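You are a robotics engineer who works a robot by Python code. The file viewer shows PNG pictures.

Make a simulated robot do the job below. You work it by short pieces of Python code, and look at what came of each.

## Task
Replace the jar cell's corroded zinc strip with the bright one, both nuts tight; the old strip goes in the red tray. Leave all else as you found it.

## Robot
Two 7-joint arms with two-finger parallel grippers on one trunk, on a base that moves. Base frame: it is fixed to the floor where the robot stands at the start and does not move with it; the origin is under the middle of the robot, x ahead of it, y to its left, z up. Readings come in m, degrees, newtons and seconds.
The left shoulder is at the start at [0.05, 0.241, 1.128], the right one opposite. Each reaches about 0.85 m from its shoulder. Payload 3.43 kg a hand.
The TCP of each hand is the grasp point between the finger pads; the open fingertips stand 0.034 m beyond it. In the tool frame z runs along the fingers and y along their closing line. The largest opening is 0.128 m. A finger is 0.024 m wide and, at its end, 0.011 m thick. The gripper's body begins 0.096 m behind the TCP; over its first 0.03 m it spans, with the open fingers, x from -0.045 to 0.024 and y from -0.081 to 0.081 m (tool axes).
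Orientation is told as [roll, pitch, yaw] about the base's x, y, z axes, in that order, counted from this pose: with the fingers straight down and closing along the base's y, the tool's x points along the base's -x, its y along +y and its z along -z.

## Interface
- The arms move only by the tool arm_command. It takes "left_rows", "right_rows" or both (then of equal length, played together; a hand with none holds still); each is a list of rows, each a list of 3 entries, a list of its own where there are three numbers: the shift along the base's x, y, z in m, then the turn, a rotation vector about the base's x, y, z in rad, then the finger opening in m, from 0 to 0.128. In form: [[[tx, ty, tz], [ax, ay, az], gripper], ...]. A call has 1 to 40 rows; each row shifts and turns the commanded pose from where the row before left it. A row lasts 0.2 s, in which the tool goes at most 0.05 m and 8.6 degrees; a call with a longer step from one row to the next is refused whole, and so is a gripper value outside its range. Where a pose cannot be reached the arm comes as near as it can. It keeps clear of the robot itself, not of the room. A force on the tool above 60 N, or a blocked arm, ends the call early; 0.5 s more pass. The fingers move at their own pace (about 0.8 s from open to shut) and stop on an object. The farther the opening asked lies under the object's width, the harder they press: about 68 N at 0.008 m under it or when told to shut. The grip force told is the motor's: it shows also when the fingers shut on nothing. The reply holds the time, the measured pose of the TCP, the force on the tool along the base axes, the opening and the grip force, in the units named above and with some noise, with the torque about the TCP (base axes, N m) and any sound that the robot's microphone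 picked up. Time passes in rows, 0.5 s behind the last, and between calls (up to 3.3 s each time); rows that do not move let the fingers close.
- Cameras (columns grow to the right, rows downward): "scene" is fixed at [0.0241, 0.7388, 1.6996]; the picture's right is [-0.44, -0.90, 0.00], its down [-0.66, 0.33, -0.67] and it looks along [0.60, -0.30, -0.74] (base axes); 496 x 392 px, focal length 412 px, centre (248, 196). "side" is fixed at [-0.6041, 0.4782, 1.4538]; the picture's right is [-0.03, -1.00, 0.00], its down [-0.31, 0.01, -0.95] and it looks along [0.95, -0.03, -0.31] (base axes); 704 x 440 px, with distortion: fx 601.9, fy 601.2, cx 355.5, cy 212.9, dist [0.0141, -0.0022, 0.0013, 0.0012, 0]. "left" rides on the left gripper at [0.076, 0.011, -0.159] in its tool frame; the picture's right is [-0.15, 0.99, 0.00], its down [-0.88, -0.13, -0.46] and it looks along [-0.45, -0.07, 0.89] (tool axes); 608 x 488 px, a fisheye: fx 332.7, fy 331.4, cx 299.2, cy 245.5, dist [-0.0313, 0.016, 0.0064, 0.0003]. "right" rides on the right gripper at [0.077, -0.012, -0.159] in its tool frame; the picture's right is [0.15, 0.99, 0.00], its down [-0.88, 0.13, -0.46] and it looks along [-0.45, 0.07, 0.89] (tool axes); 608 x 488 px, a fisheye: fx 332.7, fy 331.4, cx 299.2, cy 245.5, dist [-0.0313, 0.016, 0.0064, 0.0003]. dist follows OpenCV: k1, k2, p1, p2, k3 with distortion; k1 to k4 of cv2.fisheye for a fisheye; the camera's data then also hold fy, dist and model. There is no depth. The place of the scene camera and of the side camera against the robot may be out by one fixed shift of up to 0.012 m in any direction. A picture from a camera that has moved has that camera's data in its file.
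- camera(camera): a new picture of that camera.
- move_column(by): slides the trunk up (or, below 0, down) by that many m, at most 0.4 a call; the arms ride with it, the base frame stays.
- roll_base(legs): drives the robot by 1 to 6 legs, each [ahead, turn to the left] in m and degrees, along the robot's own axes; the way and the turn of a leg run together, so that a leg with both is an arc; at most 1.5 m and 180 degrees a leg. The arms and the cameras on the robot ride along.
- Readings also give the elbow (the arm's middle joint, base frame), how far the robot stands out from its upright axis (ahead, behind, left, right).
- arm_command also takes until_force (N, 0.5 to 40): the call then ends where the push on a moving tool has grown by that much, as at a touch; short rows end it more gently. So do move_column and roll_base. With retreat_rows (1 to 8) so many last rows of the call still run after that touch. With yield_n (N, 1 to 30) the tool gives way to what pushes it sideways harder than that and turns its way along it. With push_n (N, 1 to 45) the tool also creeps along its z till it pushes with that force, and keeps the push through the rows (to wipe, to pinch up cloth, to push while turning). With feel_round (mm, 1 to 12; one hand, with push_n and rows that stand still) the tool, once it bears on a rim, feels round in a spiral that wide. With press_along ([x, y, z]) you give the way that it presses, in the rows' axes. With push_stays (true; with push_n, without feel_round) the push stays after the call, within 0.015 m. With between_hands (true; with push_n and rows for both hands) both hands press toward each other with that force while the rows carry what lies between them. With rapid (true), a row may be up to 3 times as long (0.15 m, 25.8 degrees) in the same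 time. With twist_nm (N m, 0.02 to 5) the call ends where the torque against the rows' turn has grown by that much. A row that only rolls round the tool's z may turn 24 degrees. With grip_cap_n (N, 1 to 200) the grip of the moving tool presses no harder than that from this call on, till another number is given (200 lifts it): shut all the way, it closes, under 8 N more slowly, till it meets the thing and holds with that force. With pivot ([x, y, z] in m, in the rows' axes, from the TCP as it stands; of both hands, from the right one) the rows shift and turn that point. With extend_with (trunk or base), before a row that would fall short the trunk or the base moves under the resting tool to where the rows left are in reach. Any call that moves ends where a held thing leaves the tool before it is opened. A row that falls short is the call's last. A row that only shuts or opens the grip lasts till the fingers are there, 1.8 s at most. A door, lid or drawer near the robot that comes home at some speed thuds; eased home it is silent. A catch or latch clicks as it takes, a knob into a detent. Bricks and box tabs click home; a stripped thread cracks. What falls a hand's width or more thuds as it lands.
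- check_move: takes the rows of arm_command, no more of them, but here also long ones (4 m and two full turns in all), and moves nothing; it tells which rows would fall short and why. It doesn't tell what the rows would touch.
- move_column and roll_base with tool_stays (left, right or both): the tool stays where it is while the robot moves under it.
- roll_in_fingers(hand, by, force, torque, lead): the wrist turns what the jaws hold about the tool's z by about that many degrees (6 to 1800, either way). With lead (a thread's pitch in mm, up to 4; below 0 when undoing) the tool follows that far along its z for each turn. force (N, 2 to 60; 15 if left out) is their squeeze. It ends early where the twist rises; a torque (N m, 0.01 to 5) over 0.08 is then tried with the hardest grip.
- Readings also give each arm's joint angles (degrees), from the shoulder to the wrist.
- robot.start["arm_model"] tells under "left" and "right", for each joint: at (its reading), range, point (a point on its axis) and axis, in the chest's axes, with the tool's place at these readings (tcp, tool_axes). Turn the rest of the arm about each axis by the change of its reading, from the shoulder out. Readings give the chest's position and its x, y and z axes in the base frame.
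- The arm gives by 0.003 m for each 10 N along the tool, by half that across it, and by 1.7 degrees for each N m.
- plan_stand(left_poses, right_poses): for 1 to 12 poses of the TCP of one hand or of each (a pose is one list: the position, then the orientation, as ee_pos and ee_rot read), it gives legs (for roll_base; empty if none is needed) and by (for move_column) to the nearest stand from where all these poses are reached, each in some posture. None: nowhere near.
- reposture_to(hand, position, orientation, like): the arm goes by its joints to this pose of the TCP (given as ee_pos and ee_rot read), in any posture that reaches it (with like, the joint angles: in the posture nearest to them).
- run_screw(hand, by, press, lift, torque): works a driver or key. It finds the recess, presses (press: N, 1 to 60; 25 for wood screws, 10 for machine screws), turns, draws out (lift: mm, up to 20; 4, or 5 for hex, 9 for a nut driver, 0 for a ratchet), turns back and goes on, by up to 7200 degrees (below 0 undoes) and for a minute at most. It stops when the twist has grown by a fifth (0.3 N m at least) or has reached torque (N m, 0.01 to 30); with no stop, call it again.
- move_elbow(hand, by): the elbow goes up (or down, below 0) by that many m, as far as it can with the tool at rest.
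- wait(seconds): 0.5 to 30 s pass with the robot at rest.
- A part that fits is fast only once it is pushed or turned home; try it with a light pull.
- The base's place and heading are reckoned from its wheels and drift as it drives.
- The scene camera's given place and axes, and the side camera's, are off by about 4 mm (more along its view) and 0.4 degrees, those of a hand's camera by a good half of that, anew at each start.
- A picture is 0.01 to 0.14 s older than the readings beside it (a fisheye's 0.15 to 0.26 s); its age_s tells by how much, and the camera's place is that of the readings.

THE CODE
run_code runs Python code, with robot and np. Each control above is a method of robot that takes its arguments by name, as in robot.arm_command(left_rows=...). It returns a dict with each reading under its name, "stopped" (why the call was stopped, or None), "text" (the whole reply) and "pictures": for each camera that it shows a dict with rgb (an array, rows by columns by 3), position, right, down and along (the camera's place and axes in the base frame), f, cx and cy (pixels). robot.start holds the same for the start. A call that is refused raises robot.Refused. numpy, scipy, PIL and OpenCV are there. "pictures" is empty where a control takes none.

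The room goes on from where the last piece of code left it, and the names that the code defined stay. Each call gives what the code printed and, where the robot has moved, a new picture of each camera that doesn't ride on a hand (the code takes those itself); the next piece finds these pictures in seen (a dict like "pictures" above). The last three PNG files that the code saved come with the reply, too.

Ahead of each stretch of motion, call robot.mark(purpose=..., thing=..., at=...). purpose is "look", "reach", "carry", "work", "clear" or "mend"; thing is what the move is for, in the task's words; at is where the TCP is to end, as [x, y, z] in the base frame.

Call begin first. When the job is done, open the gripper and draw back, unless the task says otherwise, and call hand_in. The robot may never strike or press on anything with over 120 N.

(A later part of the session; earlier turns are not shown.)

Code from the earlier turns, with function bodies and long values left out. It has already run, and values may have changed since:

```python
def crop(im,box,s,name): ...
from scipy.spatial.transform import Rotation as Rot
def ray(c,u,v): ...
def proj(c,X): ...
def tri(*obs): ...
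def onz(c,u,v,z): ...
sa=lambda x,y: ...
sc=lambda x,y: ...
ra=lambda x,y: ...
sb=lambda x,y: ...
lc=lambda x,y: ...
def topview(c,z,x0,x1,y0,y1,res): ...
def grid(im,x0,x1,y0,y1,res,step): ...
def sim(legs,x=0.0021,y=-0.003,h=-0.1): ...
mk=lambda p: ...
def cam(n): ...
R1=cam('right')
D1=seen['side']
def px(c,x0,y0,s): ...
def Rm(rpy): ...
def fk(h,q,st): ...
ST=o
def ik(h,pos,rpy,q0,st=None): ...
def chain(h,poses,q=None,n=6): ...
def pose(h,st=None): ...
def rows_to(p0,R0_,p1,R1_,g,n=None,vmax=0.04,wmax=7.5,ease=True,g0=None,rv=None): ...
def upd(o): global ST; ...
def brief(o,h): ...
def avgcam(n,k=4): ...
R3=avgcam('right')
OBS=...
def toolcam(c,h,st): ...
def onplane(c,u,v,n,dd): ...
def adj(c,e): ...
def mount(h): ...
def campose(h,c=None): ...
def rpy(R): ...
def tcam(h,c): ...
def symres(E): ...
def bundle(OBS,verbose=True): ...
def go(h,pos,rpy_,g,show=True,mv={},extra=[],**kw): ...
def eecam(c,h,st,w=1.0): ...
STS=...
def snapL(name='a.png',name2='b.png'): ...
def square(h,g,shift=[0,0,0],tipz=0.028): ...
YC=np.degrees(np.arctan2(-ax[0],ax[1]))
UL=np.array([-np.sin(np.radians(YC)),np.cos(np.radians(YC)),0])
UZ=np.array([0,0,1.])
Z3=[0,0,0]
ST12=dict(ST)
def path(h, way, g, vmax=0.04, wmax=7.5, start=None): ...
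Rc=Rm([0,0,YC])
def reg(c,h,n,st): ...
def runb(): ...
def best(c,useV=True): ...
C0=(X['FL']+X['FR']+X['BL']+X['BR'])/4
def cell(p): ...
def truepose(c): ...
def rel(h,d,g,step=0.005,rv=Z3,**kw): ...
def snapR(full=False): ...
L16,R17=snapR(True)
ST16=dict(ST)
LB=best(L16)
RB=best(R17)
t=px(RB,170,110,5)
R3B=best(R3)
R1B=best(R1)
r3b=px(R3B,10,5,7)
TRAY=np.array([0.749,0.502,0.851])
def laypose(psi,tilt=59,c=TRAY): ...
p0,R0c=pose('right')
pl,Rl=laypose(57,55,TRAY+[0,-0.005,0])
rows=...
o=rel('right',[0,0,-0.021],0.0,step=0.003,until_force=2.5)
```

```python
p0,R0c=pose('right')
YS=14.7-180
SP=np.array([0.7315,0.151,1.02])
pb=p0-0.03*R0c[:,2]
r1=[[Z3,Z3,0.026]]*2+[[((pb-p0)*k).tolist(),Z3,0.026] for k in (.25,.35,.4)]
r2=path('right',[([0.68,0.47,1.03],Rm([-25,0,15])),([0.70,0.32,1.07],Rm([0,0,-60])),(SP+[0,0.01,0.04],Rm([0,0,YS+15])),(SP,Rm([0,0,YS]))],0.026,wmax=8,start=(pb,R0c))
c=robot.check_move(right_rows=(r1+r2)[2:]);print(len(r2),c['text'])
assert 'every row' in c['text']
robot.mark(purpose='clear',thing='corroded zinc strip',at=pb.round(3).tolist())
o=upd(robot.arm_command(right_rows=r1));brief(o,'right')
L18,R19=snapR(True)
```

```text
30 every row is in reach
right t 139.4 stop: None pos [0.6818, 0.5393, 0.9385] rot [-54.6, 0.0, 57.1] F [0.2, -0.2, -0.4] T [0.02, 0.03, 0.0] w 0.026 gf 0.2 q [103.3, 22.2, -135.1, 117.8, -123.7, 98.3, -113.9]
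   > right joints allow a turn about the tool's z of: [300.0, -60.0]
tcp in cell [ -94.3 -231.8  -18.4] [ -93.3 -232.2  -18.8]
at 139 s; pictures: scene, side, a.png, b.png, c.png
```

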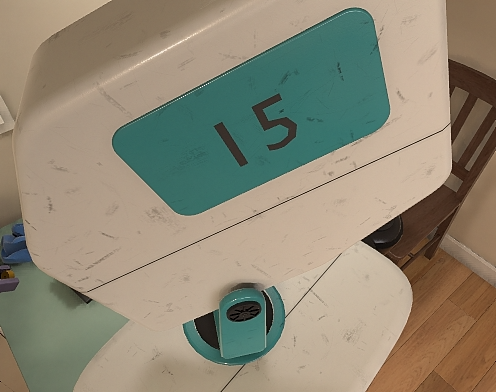

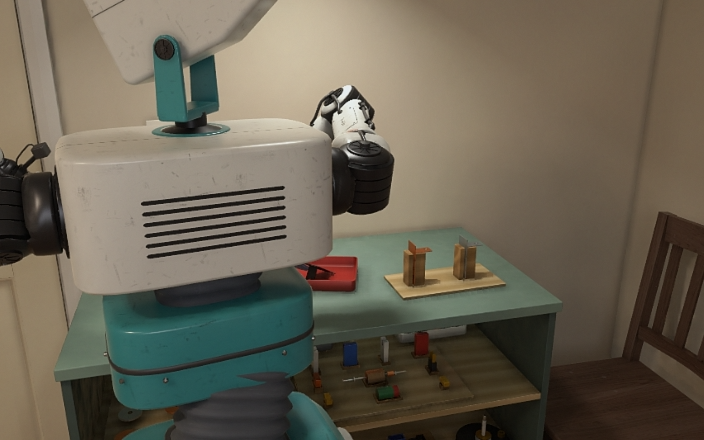

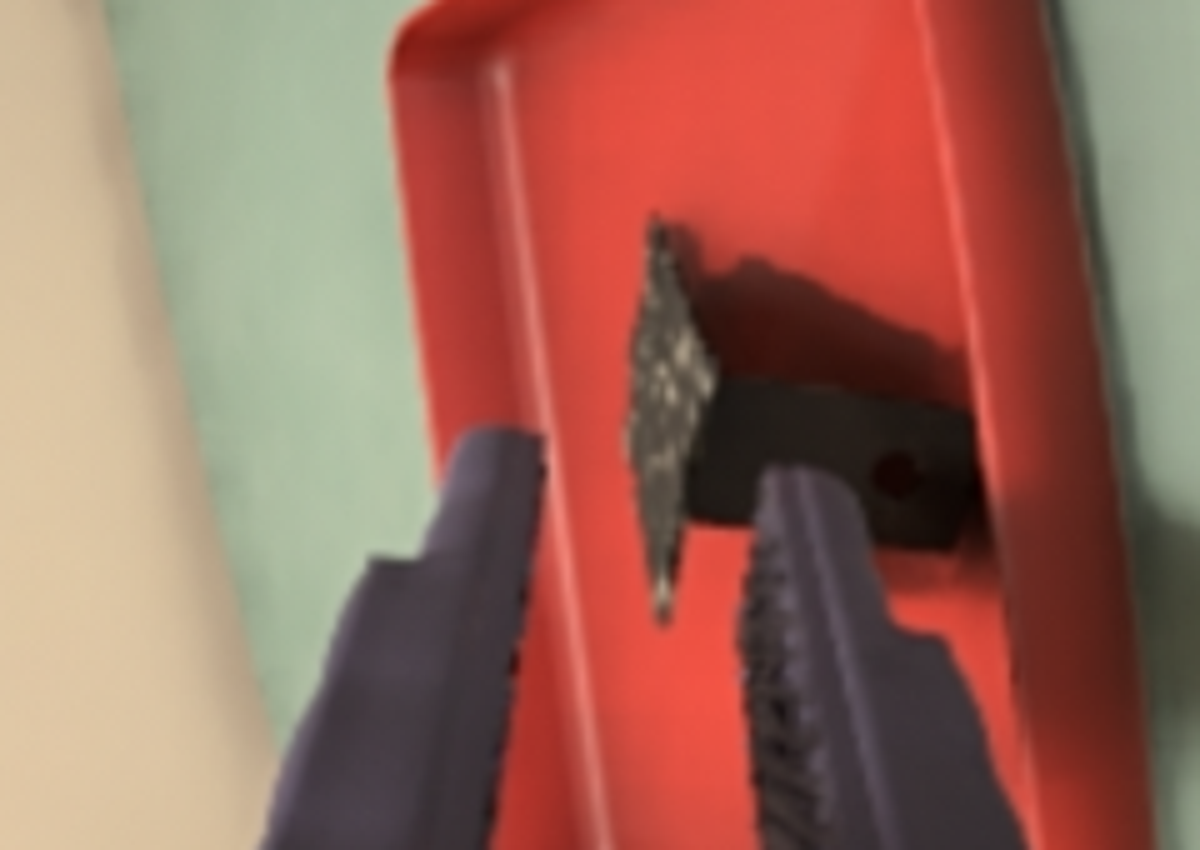

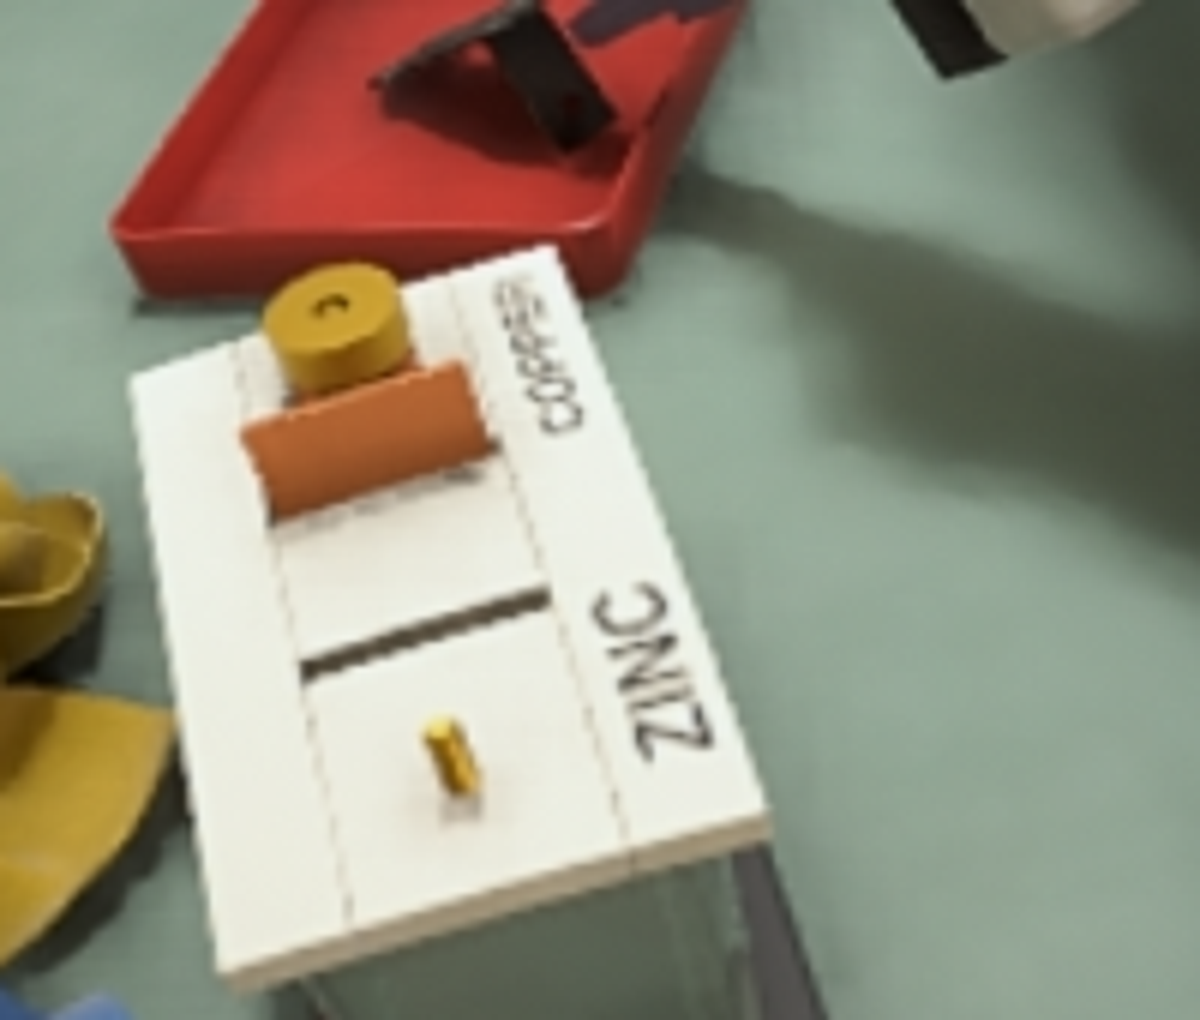

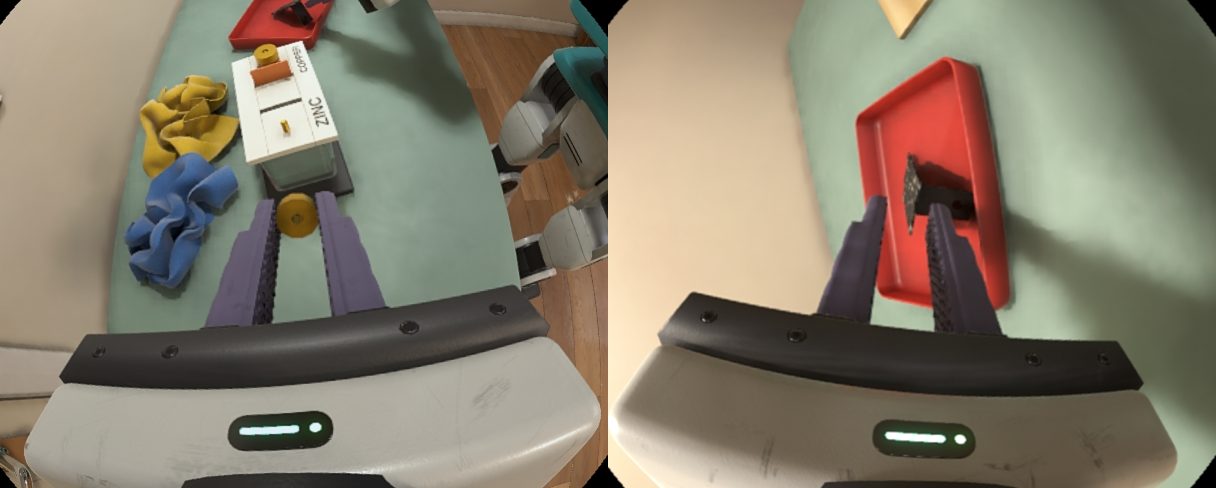

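```python
robot.mark(purpose='reach',thing='bright zinc strip',at=[0.7315,0.151,0.972])
o=upd(robot.arm_command(right_rows=r2));brief(o,'right')
L19,R20=snapR(True);ST20=dict(ST);reg(R20,'right','R20',ST20)
crop(R20['rgb'],(60,90,440,290),3.5,'b.png')
```

```text
right t 145.7 stop: None pos [0.7311, 0.1532, 1.02] rot [0.2, -0.5, -165.3] F [0.2, 0.9, 0.3] T [-0.05, -0.03, 0.01] w 0.026 gf 0.0 q [116.1, 87.9, -110.8, 71.8, -91.1, 95.8, -9.4]
   > right joints allow a turn about the tool's z of: [180.0, -160.0]
tcp in cell [-204.2 -605.7   62.7] [-203.4 -605.6   62.7]
at 146 s; pictures: scene, side, a.png, c.png, b.png
```

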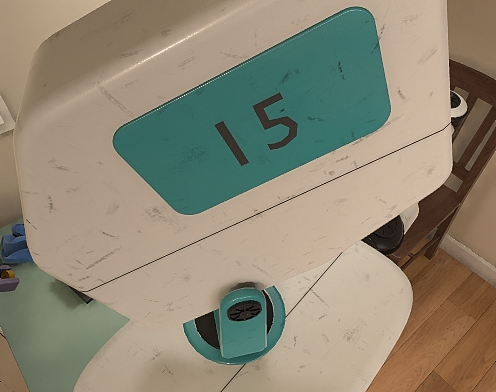

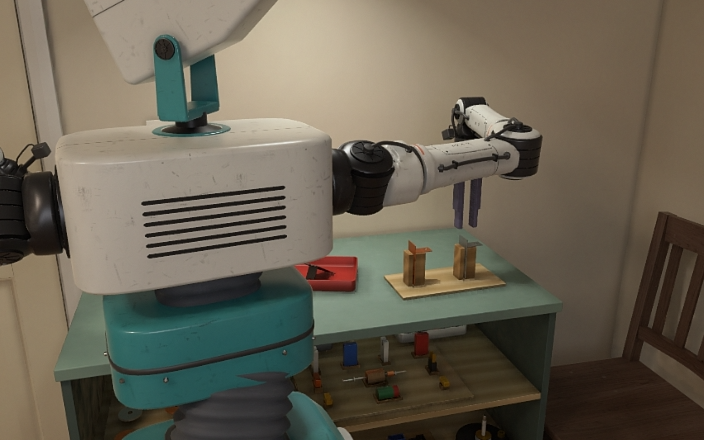

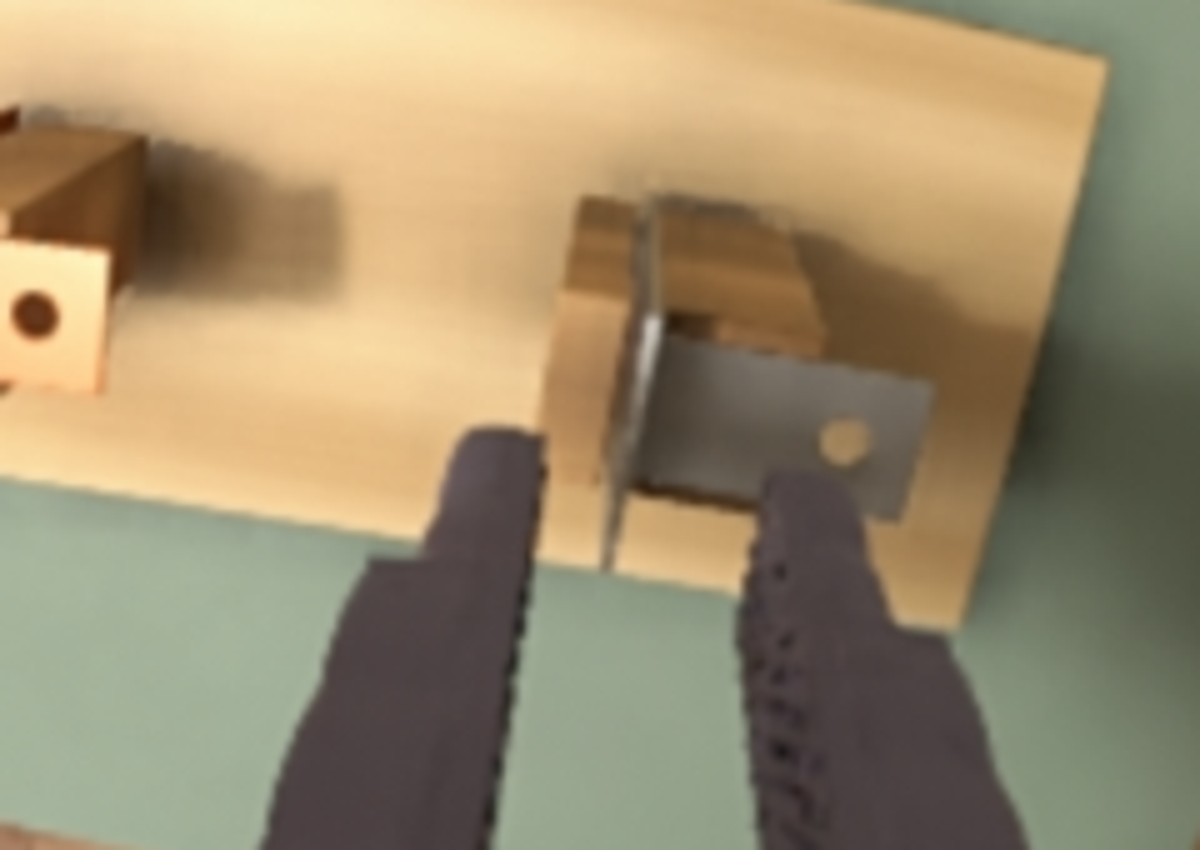

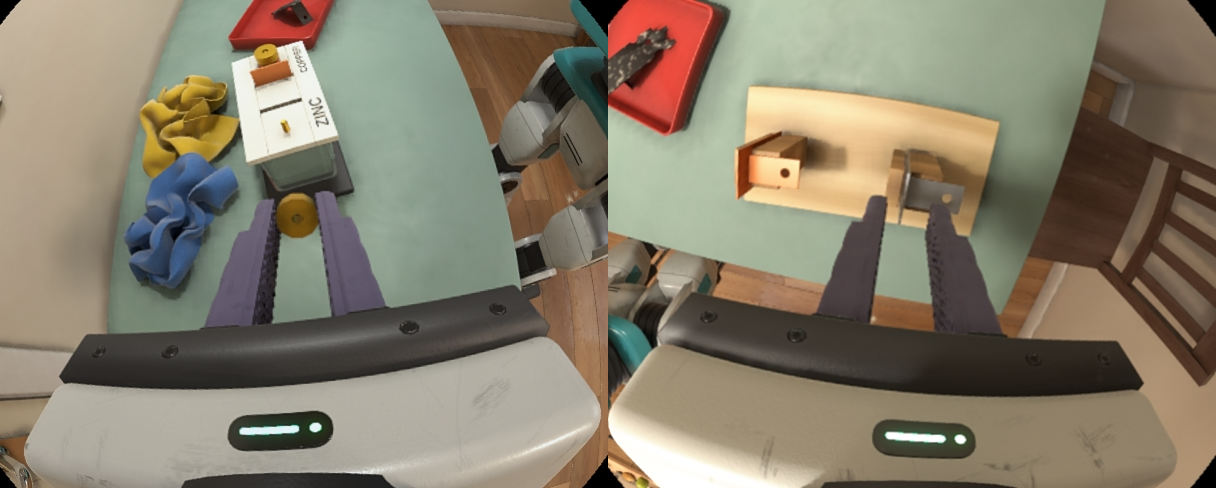

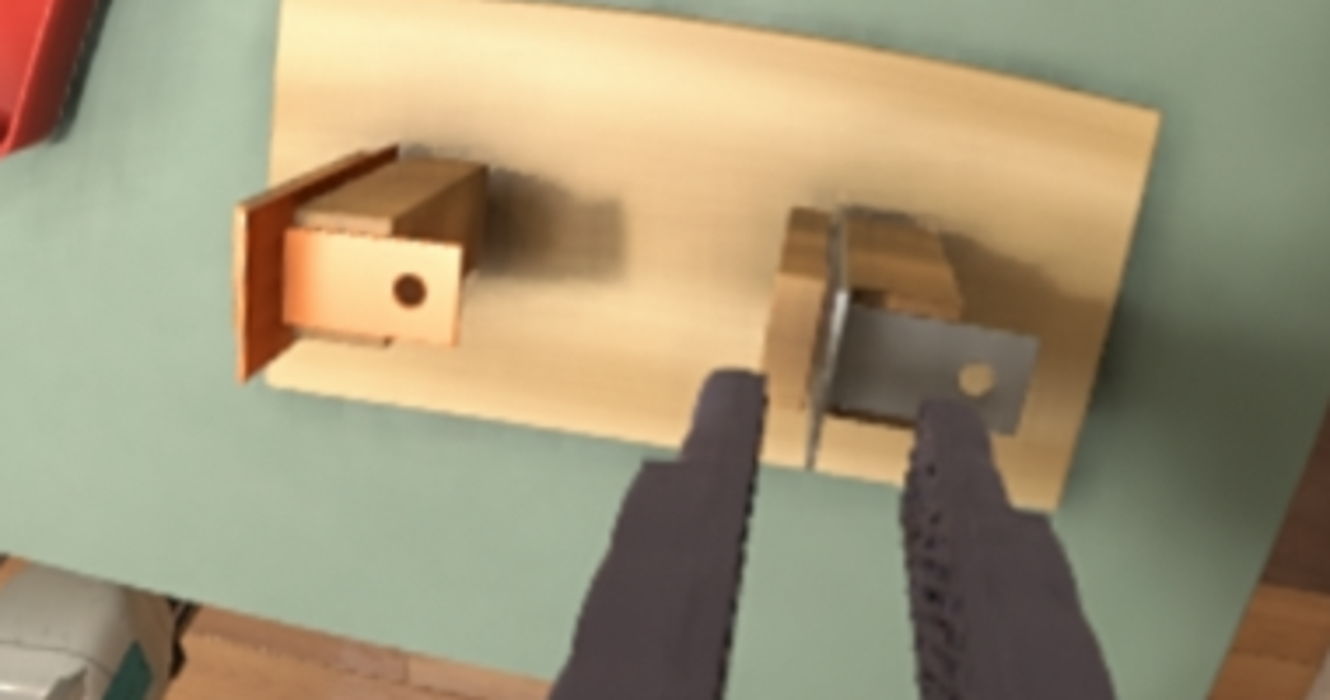

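```python
r3c=px(R3,10,5,7);a20=px(R20,170,110,5);b20=px(R20,60,90,3.5)
OBS.update({'s_tf':[r3c(190,256),a20(606,571)],'s_tb':[r3c(158,438),a20(653,316)],'s_hole':[r3c(123,337),a20(845,442)],
's_lugf':[r3c(100,283),a20(898,523)],'s_lugb':[r3c(86,391),a20(934,383)],
'c_hole':[r3c(580,380),b20(409,290)],'c_tf':[r3c(690,290),b20(242,383)],'c_tb':[r3c(645,500),b20(240,208)],
'bFR':[r3c(267,84),b20(1057,511)],'bFL':[r3c(1170,158),b20(264,383)],'bBR':[r3c(184,582),b20(1161,112)]})
E,V,X=runb()
p,R=truepose(R20);print(p,rpy(R),V['R20'])
for k in ['s_tf','s_tb','s_hole','s_lugf','s_lugb']: print(k,(R.T@(X[k]-p)*1000).round(1))
d=X['bFL']-X['bFR'];print('board yaw',np.degrees(np.arctan2(-d[0],d[1])));d=X['s_tb']-X['s_tf'];print('tab yaw',np.degrees(np.arctan2(d[1],d[0])),np.linalg.norm(d))
```

```text
cost 185.1559881527658 105 [-0.8 -1.4  0.4  0.6  0.  -1.   0.1  0.3]
left [ 0.03  2.28 -1.71  0.12  0.33 -0.09] [0.47 0.67 1.22 0.12 0.11 0.12]
right [ 1.17 -0.37 -1.29  0.06 -0.07 -0.51] [0.46 0.74 1.09 0.11 0.11 0.09]
nutZ [0.6524 0.8385 0.9722] [0.3 0.4 0.9]
nutC [0.6963 0.74   0.9733] [0.4 0.4 1. ]
FL [0.6044 0.8404 0.957 ] [0.3 0.4 1. ]
FR [0.6661 0.7032 0.957 ] [0.4 0.5 1.1]
BL [0.6835 0.8751 0.9566] [0.3 0.4 1. ]
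BR [0.7439 0.7381 0.9577] [0.5 0.4 1. ]
ztf [0.6483 0.7993 0.9785] [0.3 0.4 1. ]
ztb [0.684  0.8151 0.9788] [0.4 0.4 1. ]
ctb [0.7004 0.7793 0.9794] [0.5 0.4 1.1]
ctf [0.6648 0.7632 0.9782] [0.4 0.5 1.1]
lugF [0.6371 0.8445 0.9583] [0.4 0.4 1. ]
lugB [0.6589 0.8539 0.9581] [0.4 0.4 1. ]
s_tf [0.7129 0.1512 0.9604] [0.7 0.7 2. ]
s_tb [0.75   0.1601 0.9596] [0.6 0.7 2.1]
s_hole [0.7396 0.124  0.9431] [0.7 0.9 2.2]
s_lugf [0.7312 0.1106 0.943 ] [0.8 1.  2.2]
s_lugb [0.7537 0.1157 0.9421] [0.7 1.  2.3]
c_hole [0.7083 0.2476 0.9376] [0.6 0.5 1.9]
c_tf [0.6807 0.2757 0.9566] [0.6 0.5 1.7]
c_tb [0.7195 0.2858 0.9561] [0.6 0.5 1.7]
bFR [0.6901 0.0621 0.8633] [1.  1.4 2.7]
bFL [0.6269 0.3092 0.8553] [0.8 0.6 2.2]
bBR [0.8119 0.0915 0.8617] [0.7 1.5 3.3]
[0.73037535 0.15265144 1.0198676 ] [   0.19544804   -0.47456125 -165.09445069] [-0.05450682  0.03234253  0.19155602 -0.02004335  0.05702691 -0.20280433]
s_tf [-16.8  -3.3  59.6]
s_tb [21.4 -2.4 60.1]
s_hole [ 2.2 29.9 76.8]
s_lugf [-9.4 40.6 77.1]
s_lugb [13.7 41.4 77.8]
board yaw 14.352758496862137
tab yaw 13.506986600866373 0.03819260187643938
at 146 s; pictures: none, as the robot has not moved
```

```python
for k in ['s_tf','s_tb','s_hole','s_lugf','s_lugb','c_hole','c_tf','c_tb','bFR','bFL','bBR']: OBS.pop(k)
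O2={k:[(eecam(o[0],o[0]['hand'],STS[o[0]['name']],0.5),)+tuple(o[1:]) for o in v] for k,v in OBS.items()}
E,V,X=bundle(O2,False)
B=best(R20);t=px(B,170,110,5);tb=px(B,60,90,3.5)
zt=0.955
tf,tbk=onz(*t(606,571),zt),onz(*t(653,316),zt);hole=onz(*t(845,442),zt-.0203);lf,lb=onz(*t(898,523),zt-.0203),onz(*t(934,383),zt-.0203)
mid=(tf+tbk)/2
print(mid,np.linalg.norm(tf-tbk),np.linalg.norm((hole-mid)[:2]),np.linalg.norm(((lf+lb)/2-mid)[:2]),np.linalg.norm(lf-lb))
ang=lambda d:np.degrees(np.arctan2(d[1],d[0]))
print('yaws',ang(tbk-tf),ang(lb-lf),ang(onz(*tb(264,383),.857)-onz(*tb(1057,511),.857))-90,ang(hole-mid)+90,'foot',onz(*t(652,180),.858),tbk)
V.pop('R20',None)
p,R=truepose(R20);print(p,rpy(R))
tgt=np.array([mid[0],mid[1],0.975])
rows=rows_to(p,R,tgt,Rm([0,0,14.3-180]),0.016,vmax=0.008)
o=upd(robot.arm_command(right_rows=rows,until_force=3));brief(o,'right')
L20,R21=snapR();ST21=dict(ST);reg(R21,'right','R21',ST21)
D2=avgcam('side');crop(D2['rgb'],(430,205,510,290),10,'b.png');print(truepose(R21)[0],rpy(truepose(R21)[1]))
```

```text
[0.73015 0.1549  0.955  ] 0.0395379564469384 0.03404765043288596 0.04557905220602991 0.024112444919584537
yaws 13.157542740014788 12.941185865987844 12.63826671748933 12.811724996379652 foot [0.7514 0.1599 0.858 ] [0.7494 0.1594 0.955 ]
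[0.73049051 0.15281886 1.01999464] [   0.23564604   -0.44783414 -165.30081621]
right t 147.9 stop: None pos [0.7308, 0.156, 0.9753] rot [0.1, 0.2, -165.4] F [-0.3, -0.2, 0.2] T [0.04, -0.01, 0.05] w 0.0159 gf 0.1 q [110.7, 88.7, -113.3, 73.1, -89.0, 87.5, -8.7]
   > right joints allow a turn about the tool's z of: [180.0, -160.0]
tcp in cell [-202.9 -604.1   17.6] [-202.6 -602.9   18. ]
[0.73099172 0.15476951 0.97492598] [ 1.56948418e-01  2.09752988e-01 -1.65356794e+02]
at 148 s; pictures: scene, side, a.png, b.png
```

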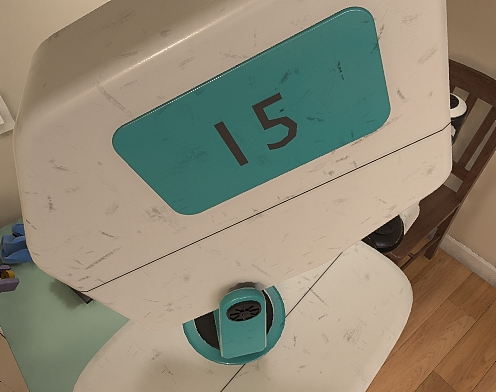

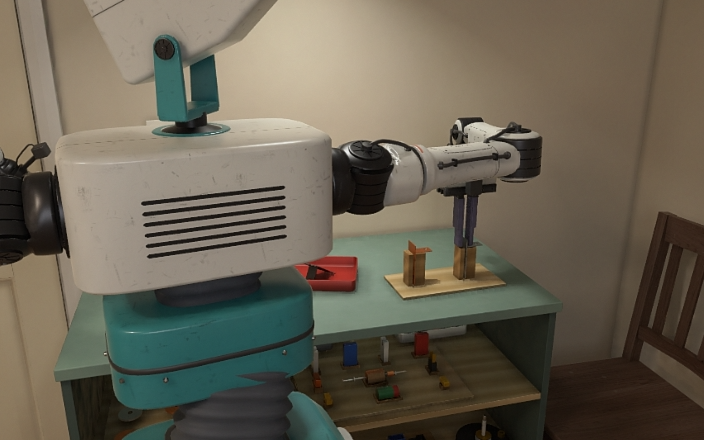

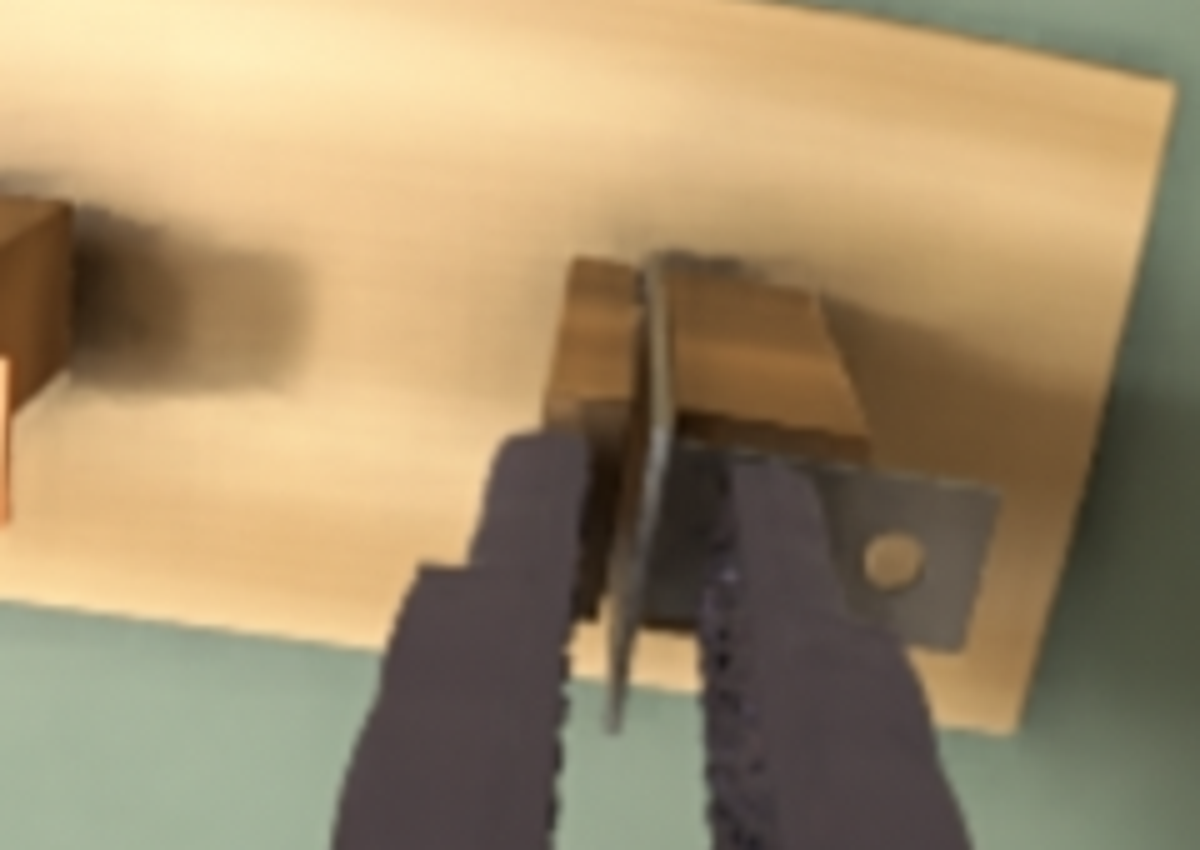

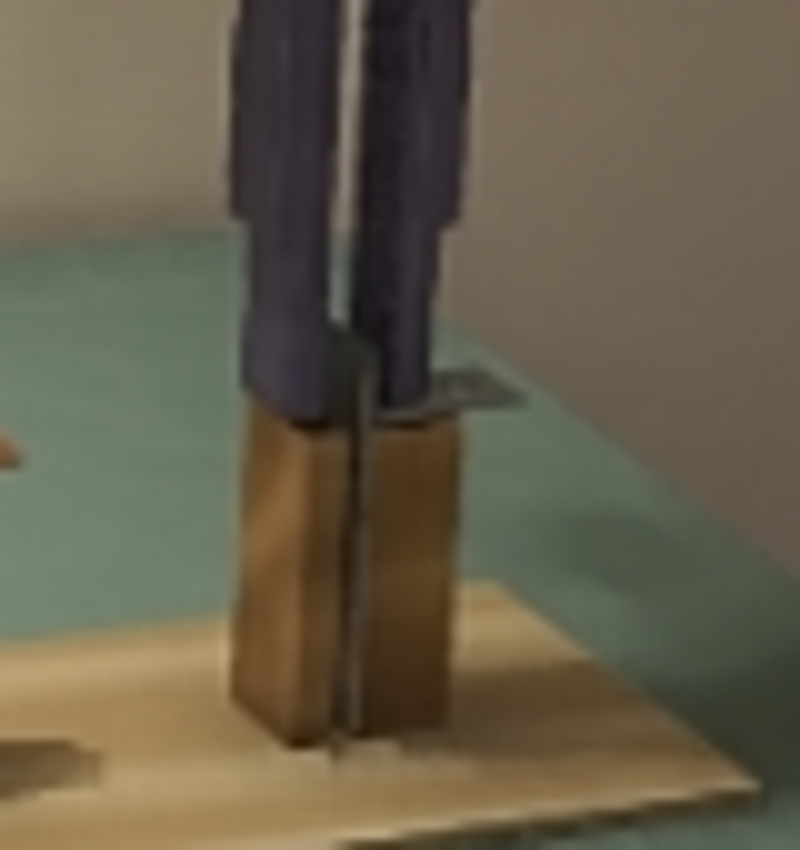

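```python
p,R=pose('right')
rows=[[(-0.0004*R[:,1]).tolist(),[0,0,np.radians(-1.6)],0.016]]+[[Z3,Z3,0.0]]*3
o=upd(robot.arm_command(right_rows=rows,grip_cap_n=45));brief(o,'right')
assert o['right_grip_force']>20 and np.linalg.norm(o['right_contact_force'])<6
R22=avgcam('right')
robot.mark(purpose='carry',thing='bright zinc strip',at=(C0+0.020*UL+0.042*UZ).round(4).tolist())
rows=[[(0.003*UZ).tolist(),Z3,0.0]]+[[(0.005*UZ).tolist(),Z3,0.0]]*17
o=upd(robot.arm_command(right_rows=rows,until_force=6));brief(o,'right')
L21,R23=snapR();ST23=dict(ST);reg(R23,'right','R23',ST23)
D3=avgcam('side');crop(D3['rgb'],(380,180,520,305),7,'b.png');crop(R22['rgb'],(170,110,410,280),5,'c.png')
```

```text
right t 149.2 stop: None pos [0.7323, 0.1546, 0.9742] rot [0.2, 0.3, -167.4] F [0.8, -0.4, 0.0] T [0.03, 0.0, -0.01] w 0.0008 gf 62.0 q [110.7, 88.7, -113.1, 73.1, -89.1, 87.6, -6.7]
   > right joints allow a turn about the tool's z of: [180.0, -160.0]
right t 153.2 stop: None pos [0.7323, 0.1549, 1.0643] rot [0.2, 0.3, -167.4] F [0.0, 0.0, -1.2] T [0.02, -0.01, 0.0] w 0.0008 gf 61.5 q [116.7, 86.8, -103.4, 70.9, -93.2, 102.8, -7.4]
   > right joints allow a turn about the tool's z of: [180.0, -160.0]
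tcp in cell [-202.8 -603.9  107. ] [-201.7 -604.5  107. ]
at 153 s; pictures: scene, side, a.png, b.png, c.png
```

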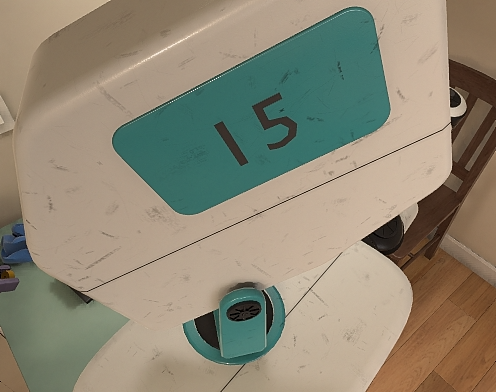

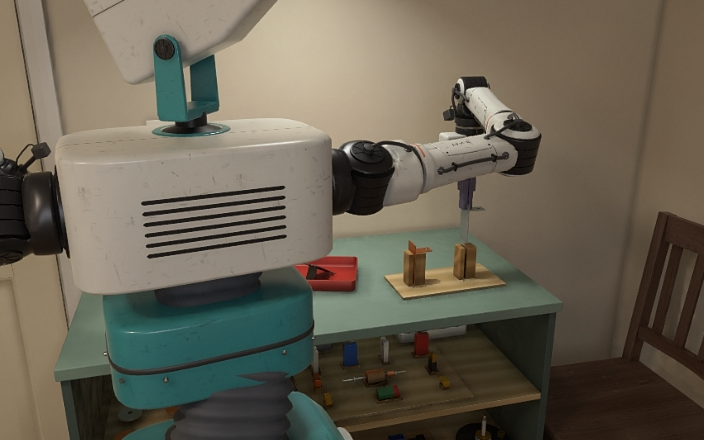

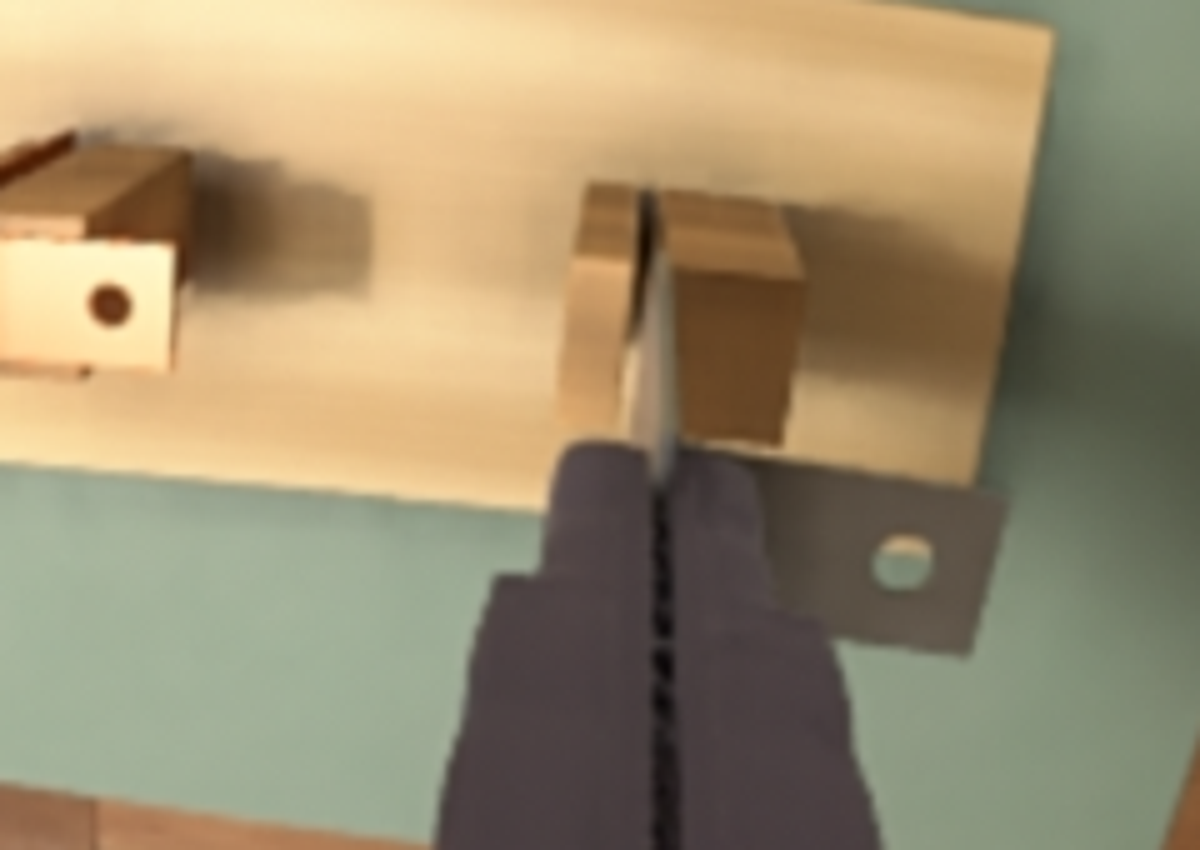

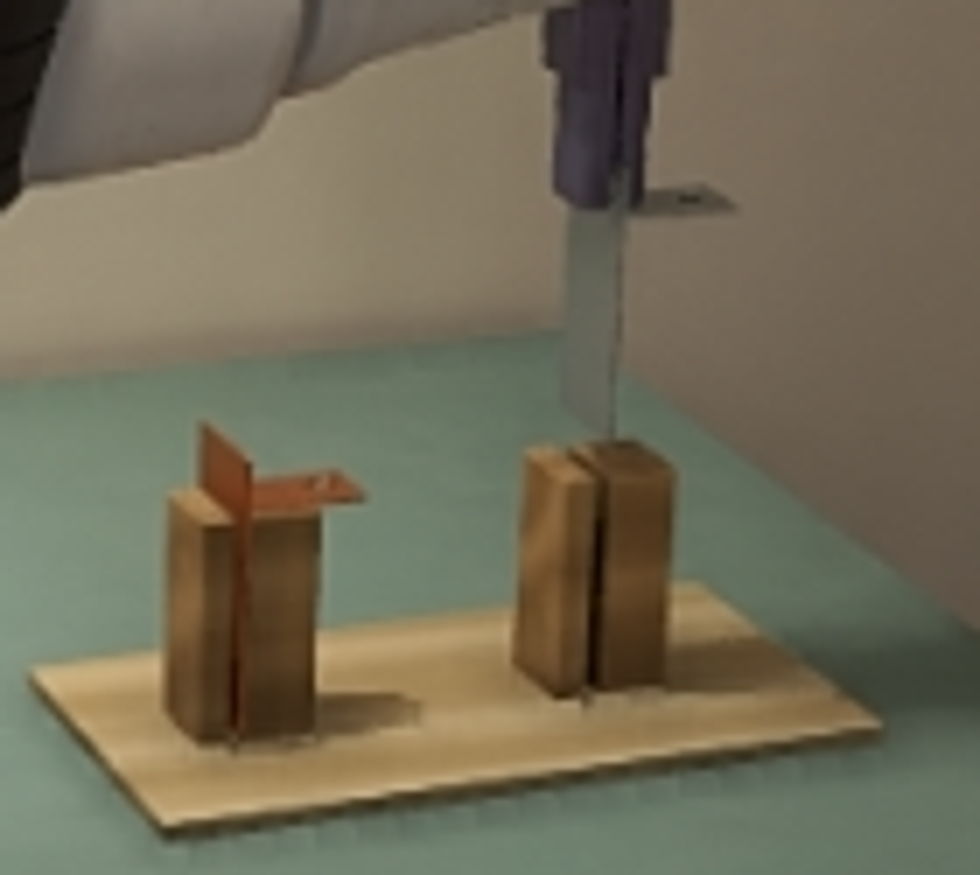

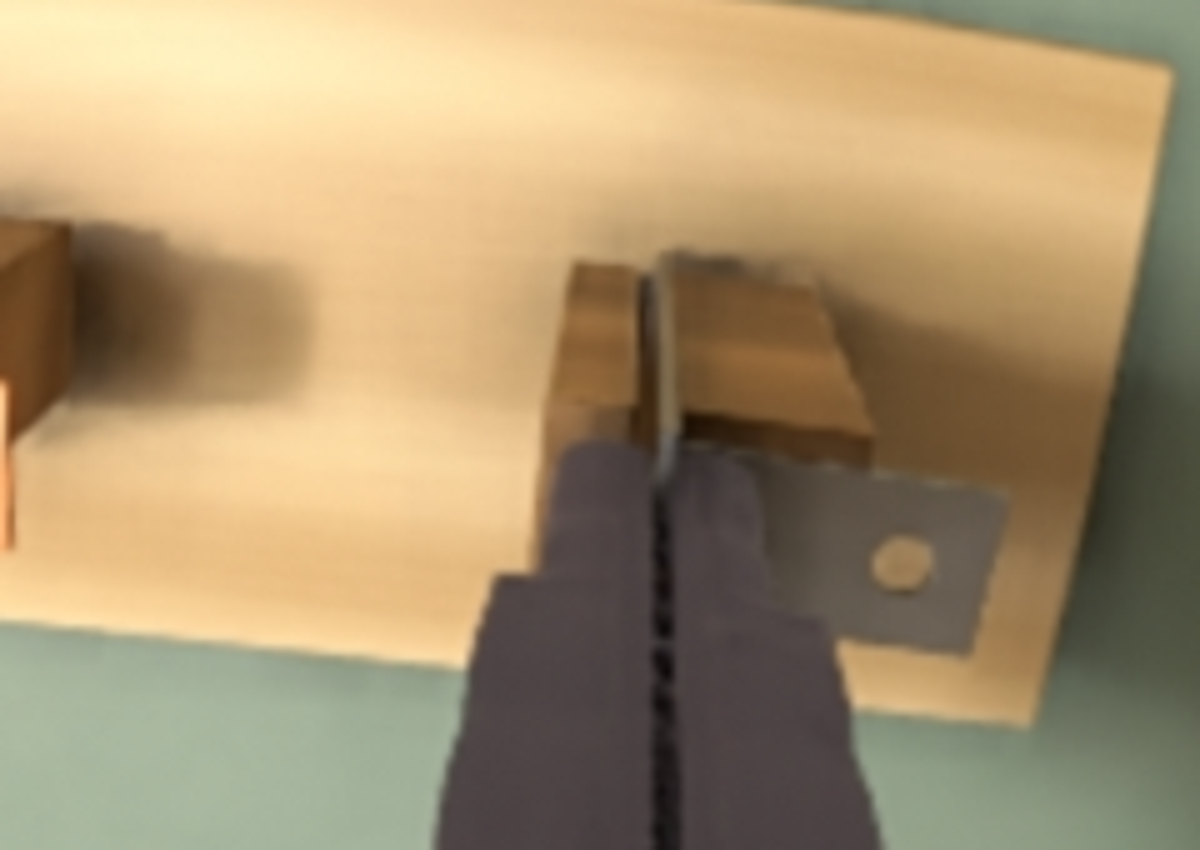

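```python
p0,R0c=pose('right')
SL=C0+0.020*UL
way=[(p0+[0,0.008,0.035],Rm([0,0,-155])),([0.70,0.38,1.12],Rm([0,0,-75])),(SL-0.10*UL+0.165*UZ,Rm([0,0,YC-18])),(SL-0.004*UL+0.160*UZ,Rc),(SL+0.130*UZ,Rc)]
rows=path('right',way,0.0,vmax=0.035,wmax=8)
c=robot.check_move(right_rows=rows);print(len(rows),c['text']);assert 'every row' in c['text']
o=upd(robot.arm_command(right_rows=rows));brief(o,'right')
L22,R24=snapR(True);ST24=dict(ST);reg(R24,'right','R24',ST24)
```

```text
29 every row is in reach
right t 159.4 stop: None pos [0.6657, 0.8093, 1.0863] rot [0.1, -0.1, 23.9] F [0.1, 1.1, -0.5] T [0.02, 0.0, -0.01] w 0.0008 gf 62.1 q [104.4, 6.2, -94.9, 61.2, -75.9, 93.9, -127.4]
   > right joints allow a turn about the tool's z of: [320.0, -40.0]
tcp in cell [ -0.5  21.5 129. ] [  0.5  21.5 129. ]
at 159 s; pictures: scene, side, a.png, b.png, c.png
```

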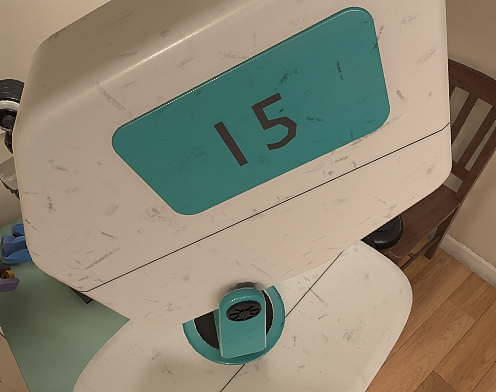

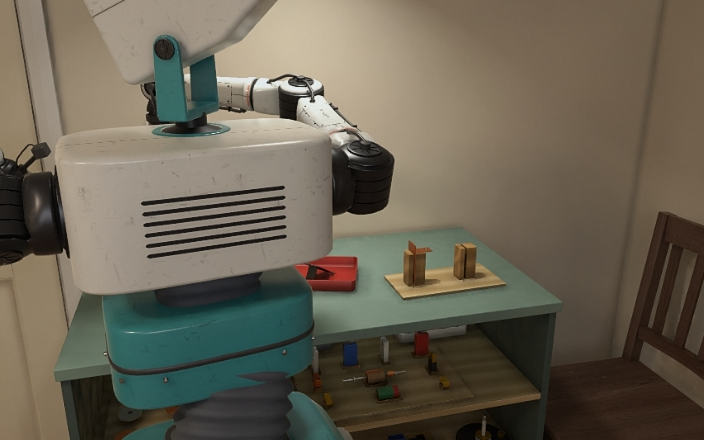

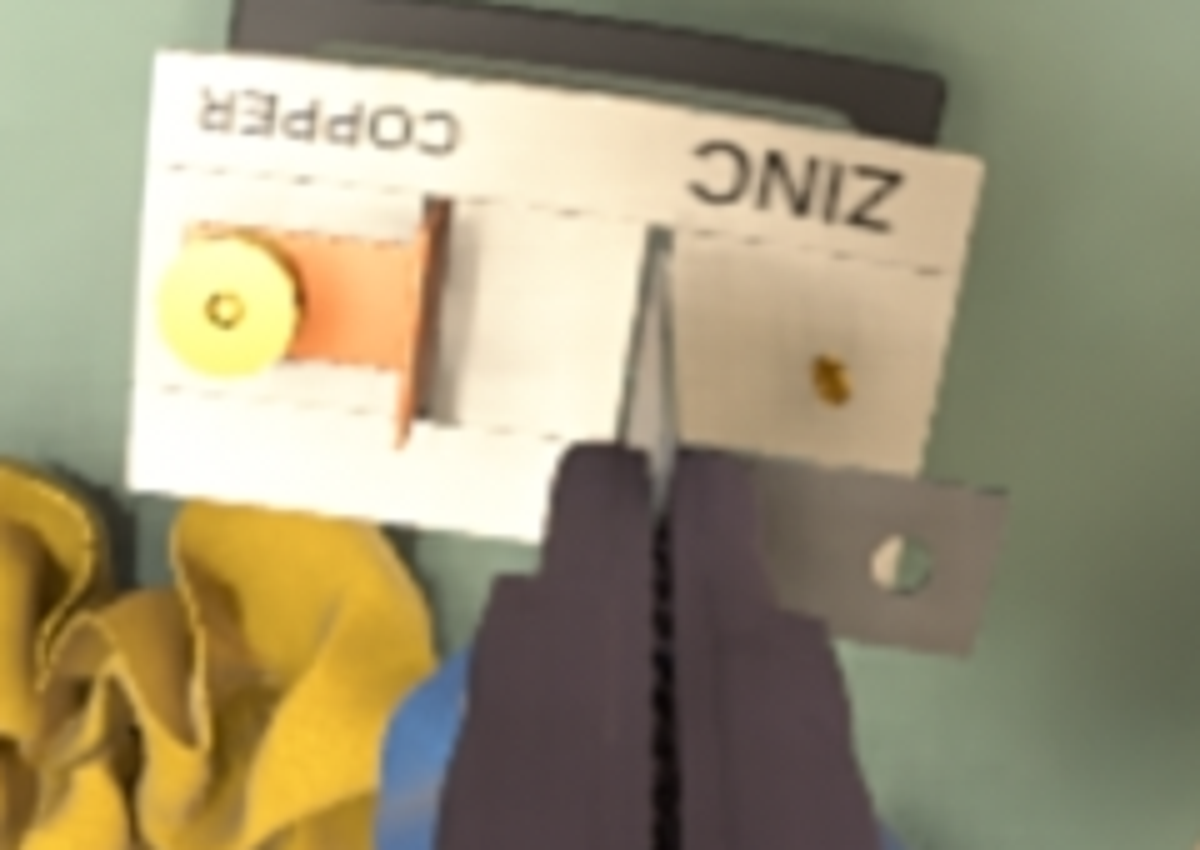

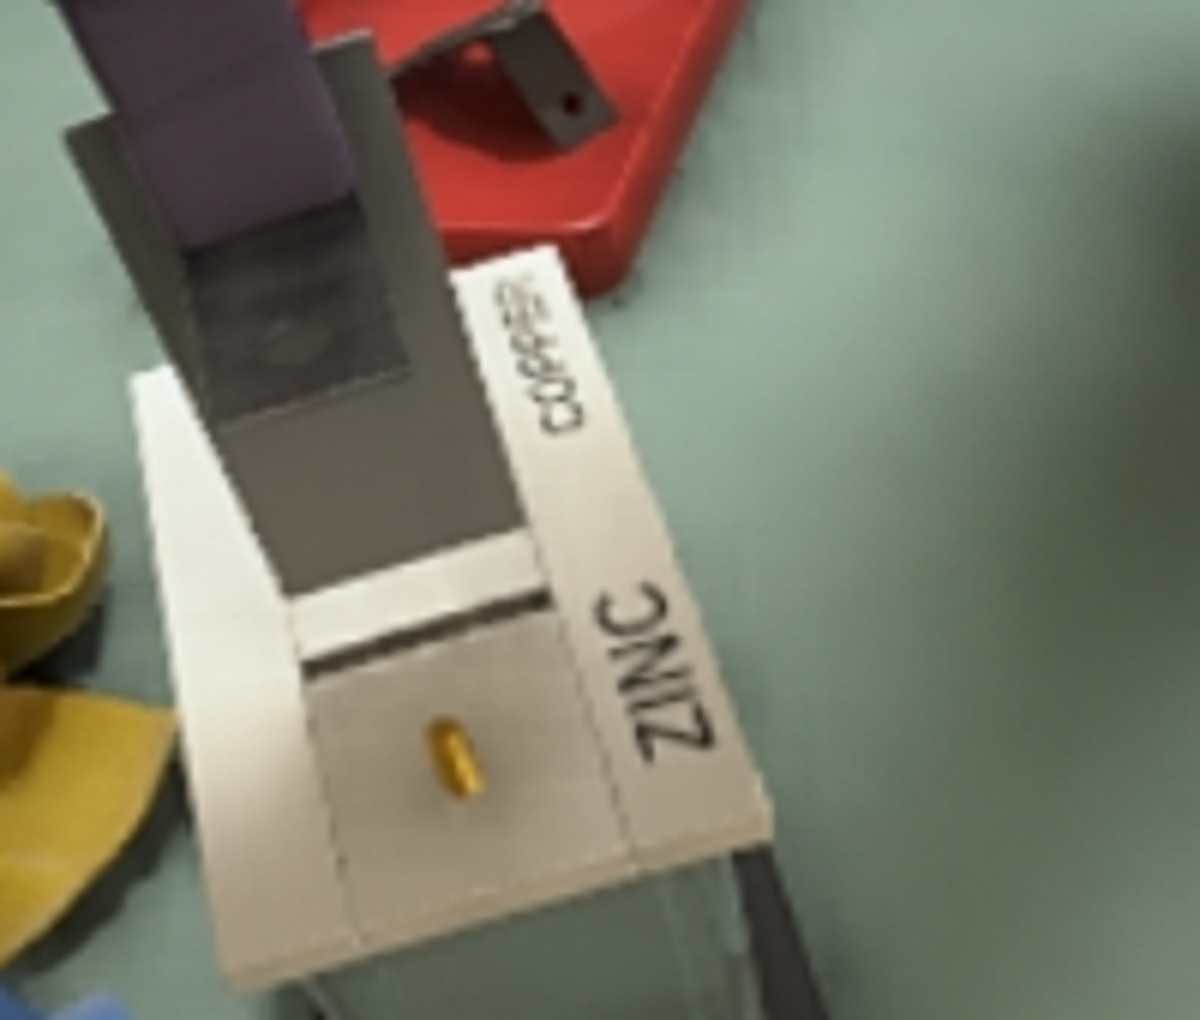

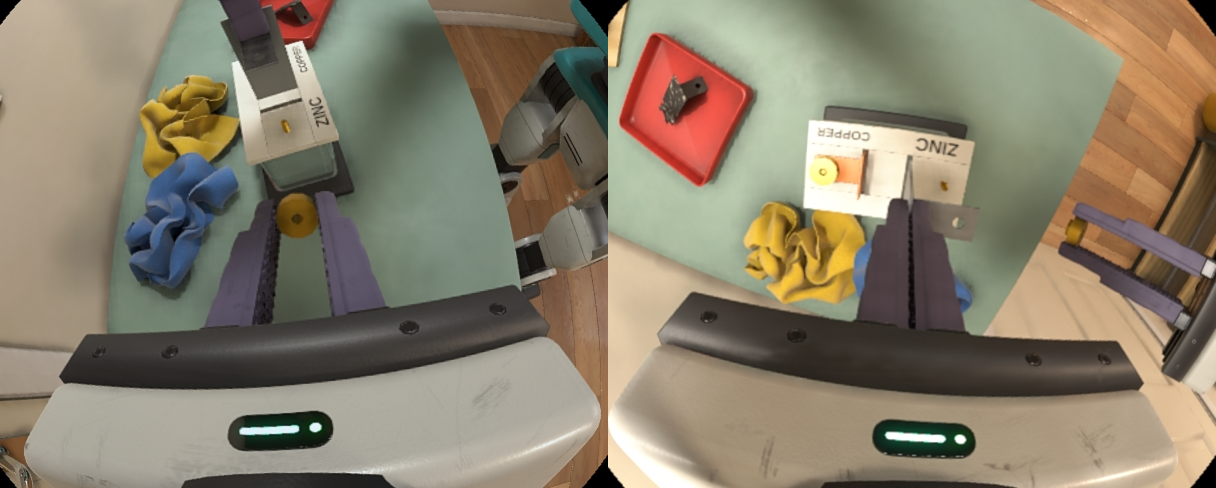

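```python
reg(L22,'left','L12',ST12);LB=best(L22);tl=px(LB,210,0,6)
RB=best(R24);tr=px(RB,170,110,5)
print('slot R',[cell(onz(*tr(*uv),C0[2])) for uv in [(647,226),(673,228),(616,441)]])
print('corner R',cell(onz(*tr(661,250),C0[2]+0.012)),cell(onz(*tr(630,441),C0[2]+0.012)))
for uv in [(288,599),(527,526),(65,131),(368,35)]: print('strip',cell(onplane(*tl(*uv),UL,UL@C0+0.0215)))
print('post R',cell(onz(*tr(833,388),C0[2]+0.015)),'hole R',cell(onz(*tr(902,564),C0[2]+0.0885)))
crop(R24['rgb'],(280,145,325,215),14,'a.png');crop(L22['rgb'],(245,75,315,125),16,'b.png')
```

```text
slot R [array([-20.8,  18.9,  -0. ]), array([-21.1,  23.4,  -0. ]), array([20. , 19.3, -0. ])]
corner R [-19.3  21.4  12. ] [15.6 21.4 12. ]
strip [18.2 21.5 18.7]
strip [-20.8  21.5  18.8]
strip [ 17.7  21.5 115.5]
strip [-20.8  21.5 114.6]
post R [-0.5 54.3 15. ] hole R [ 1.1 56.1 88.5]
at 159 s; pictures: a.png, b.png
```

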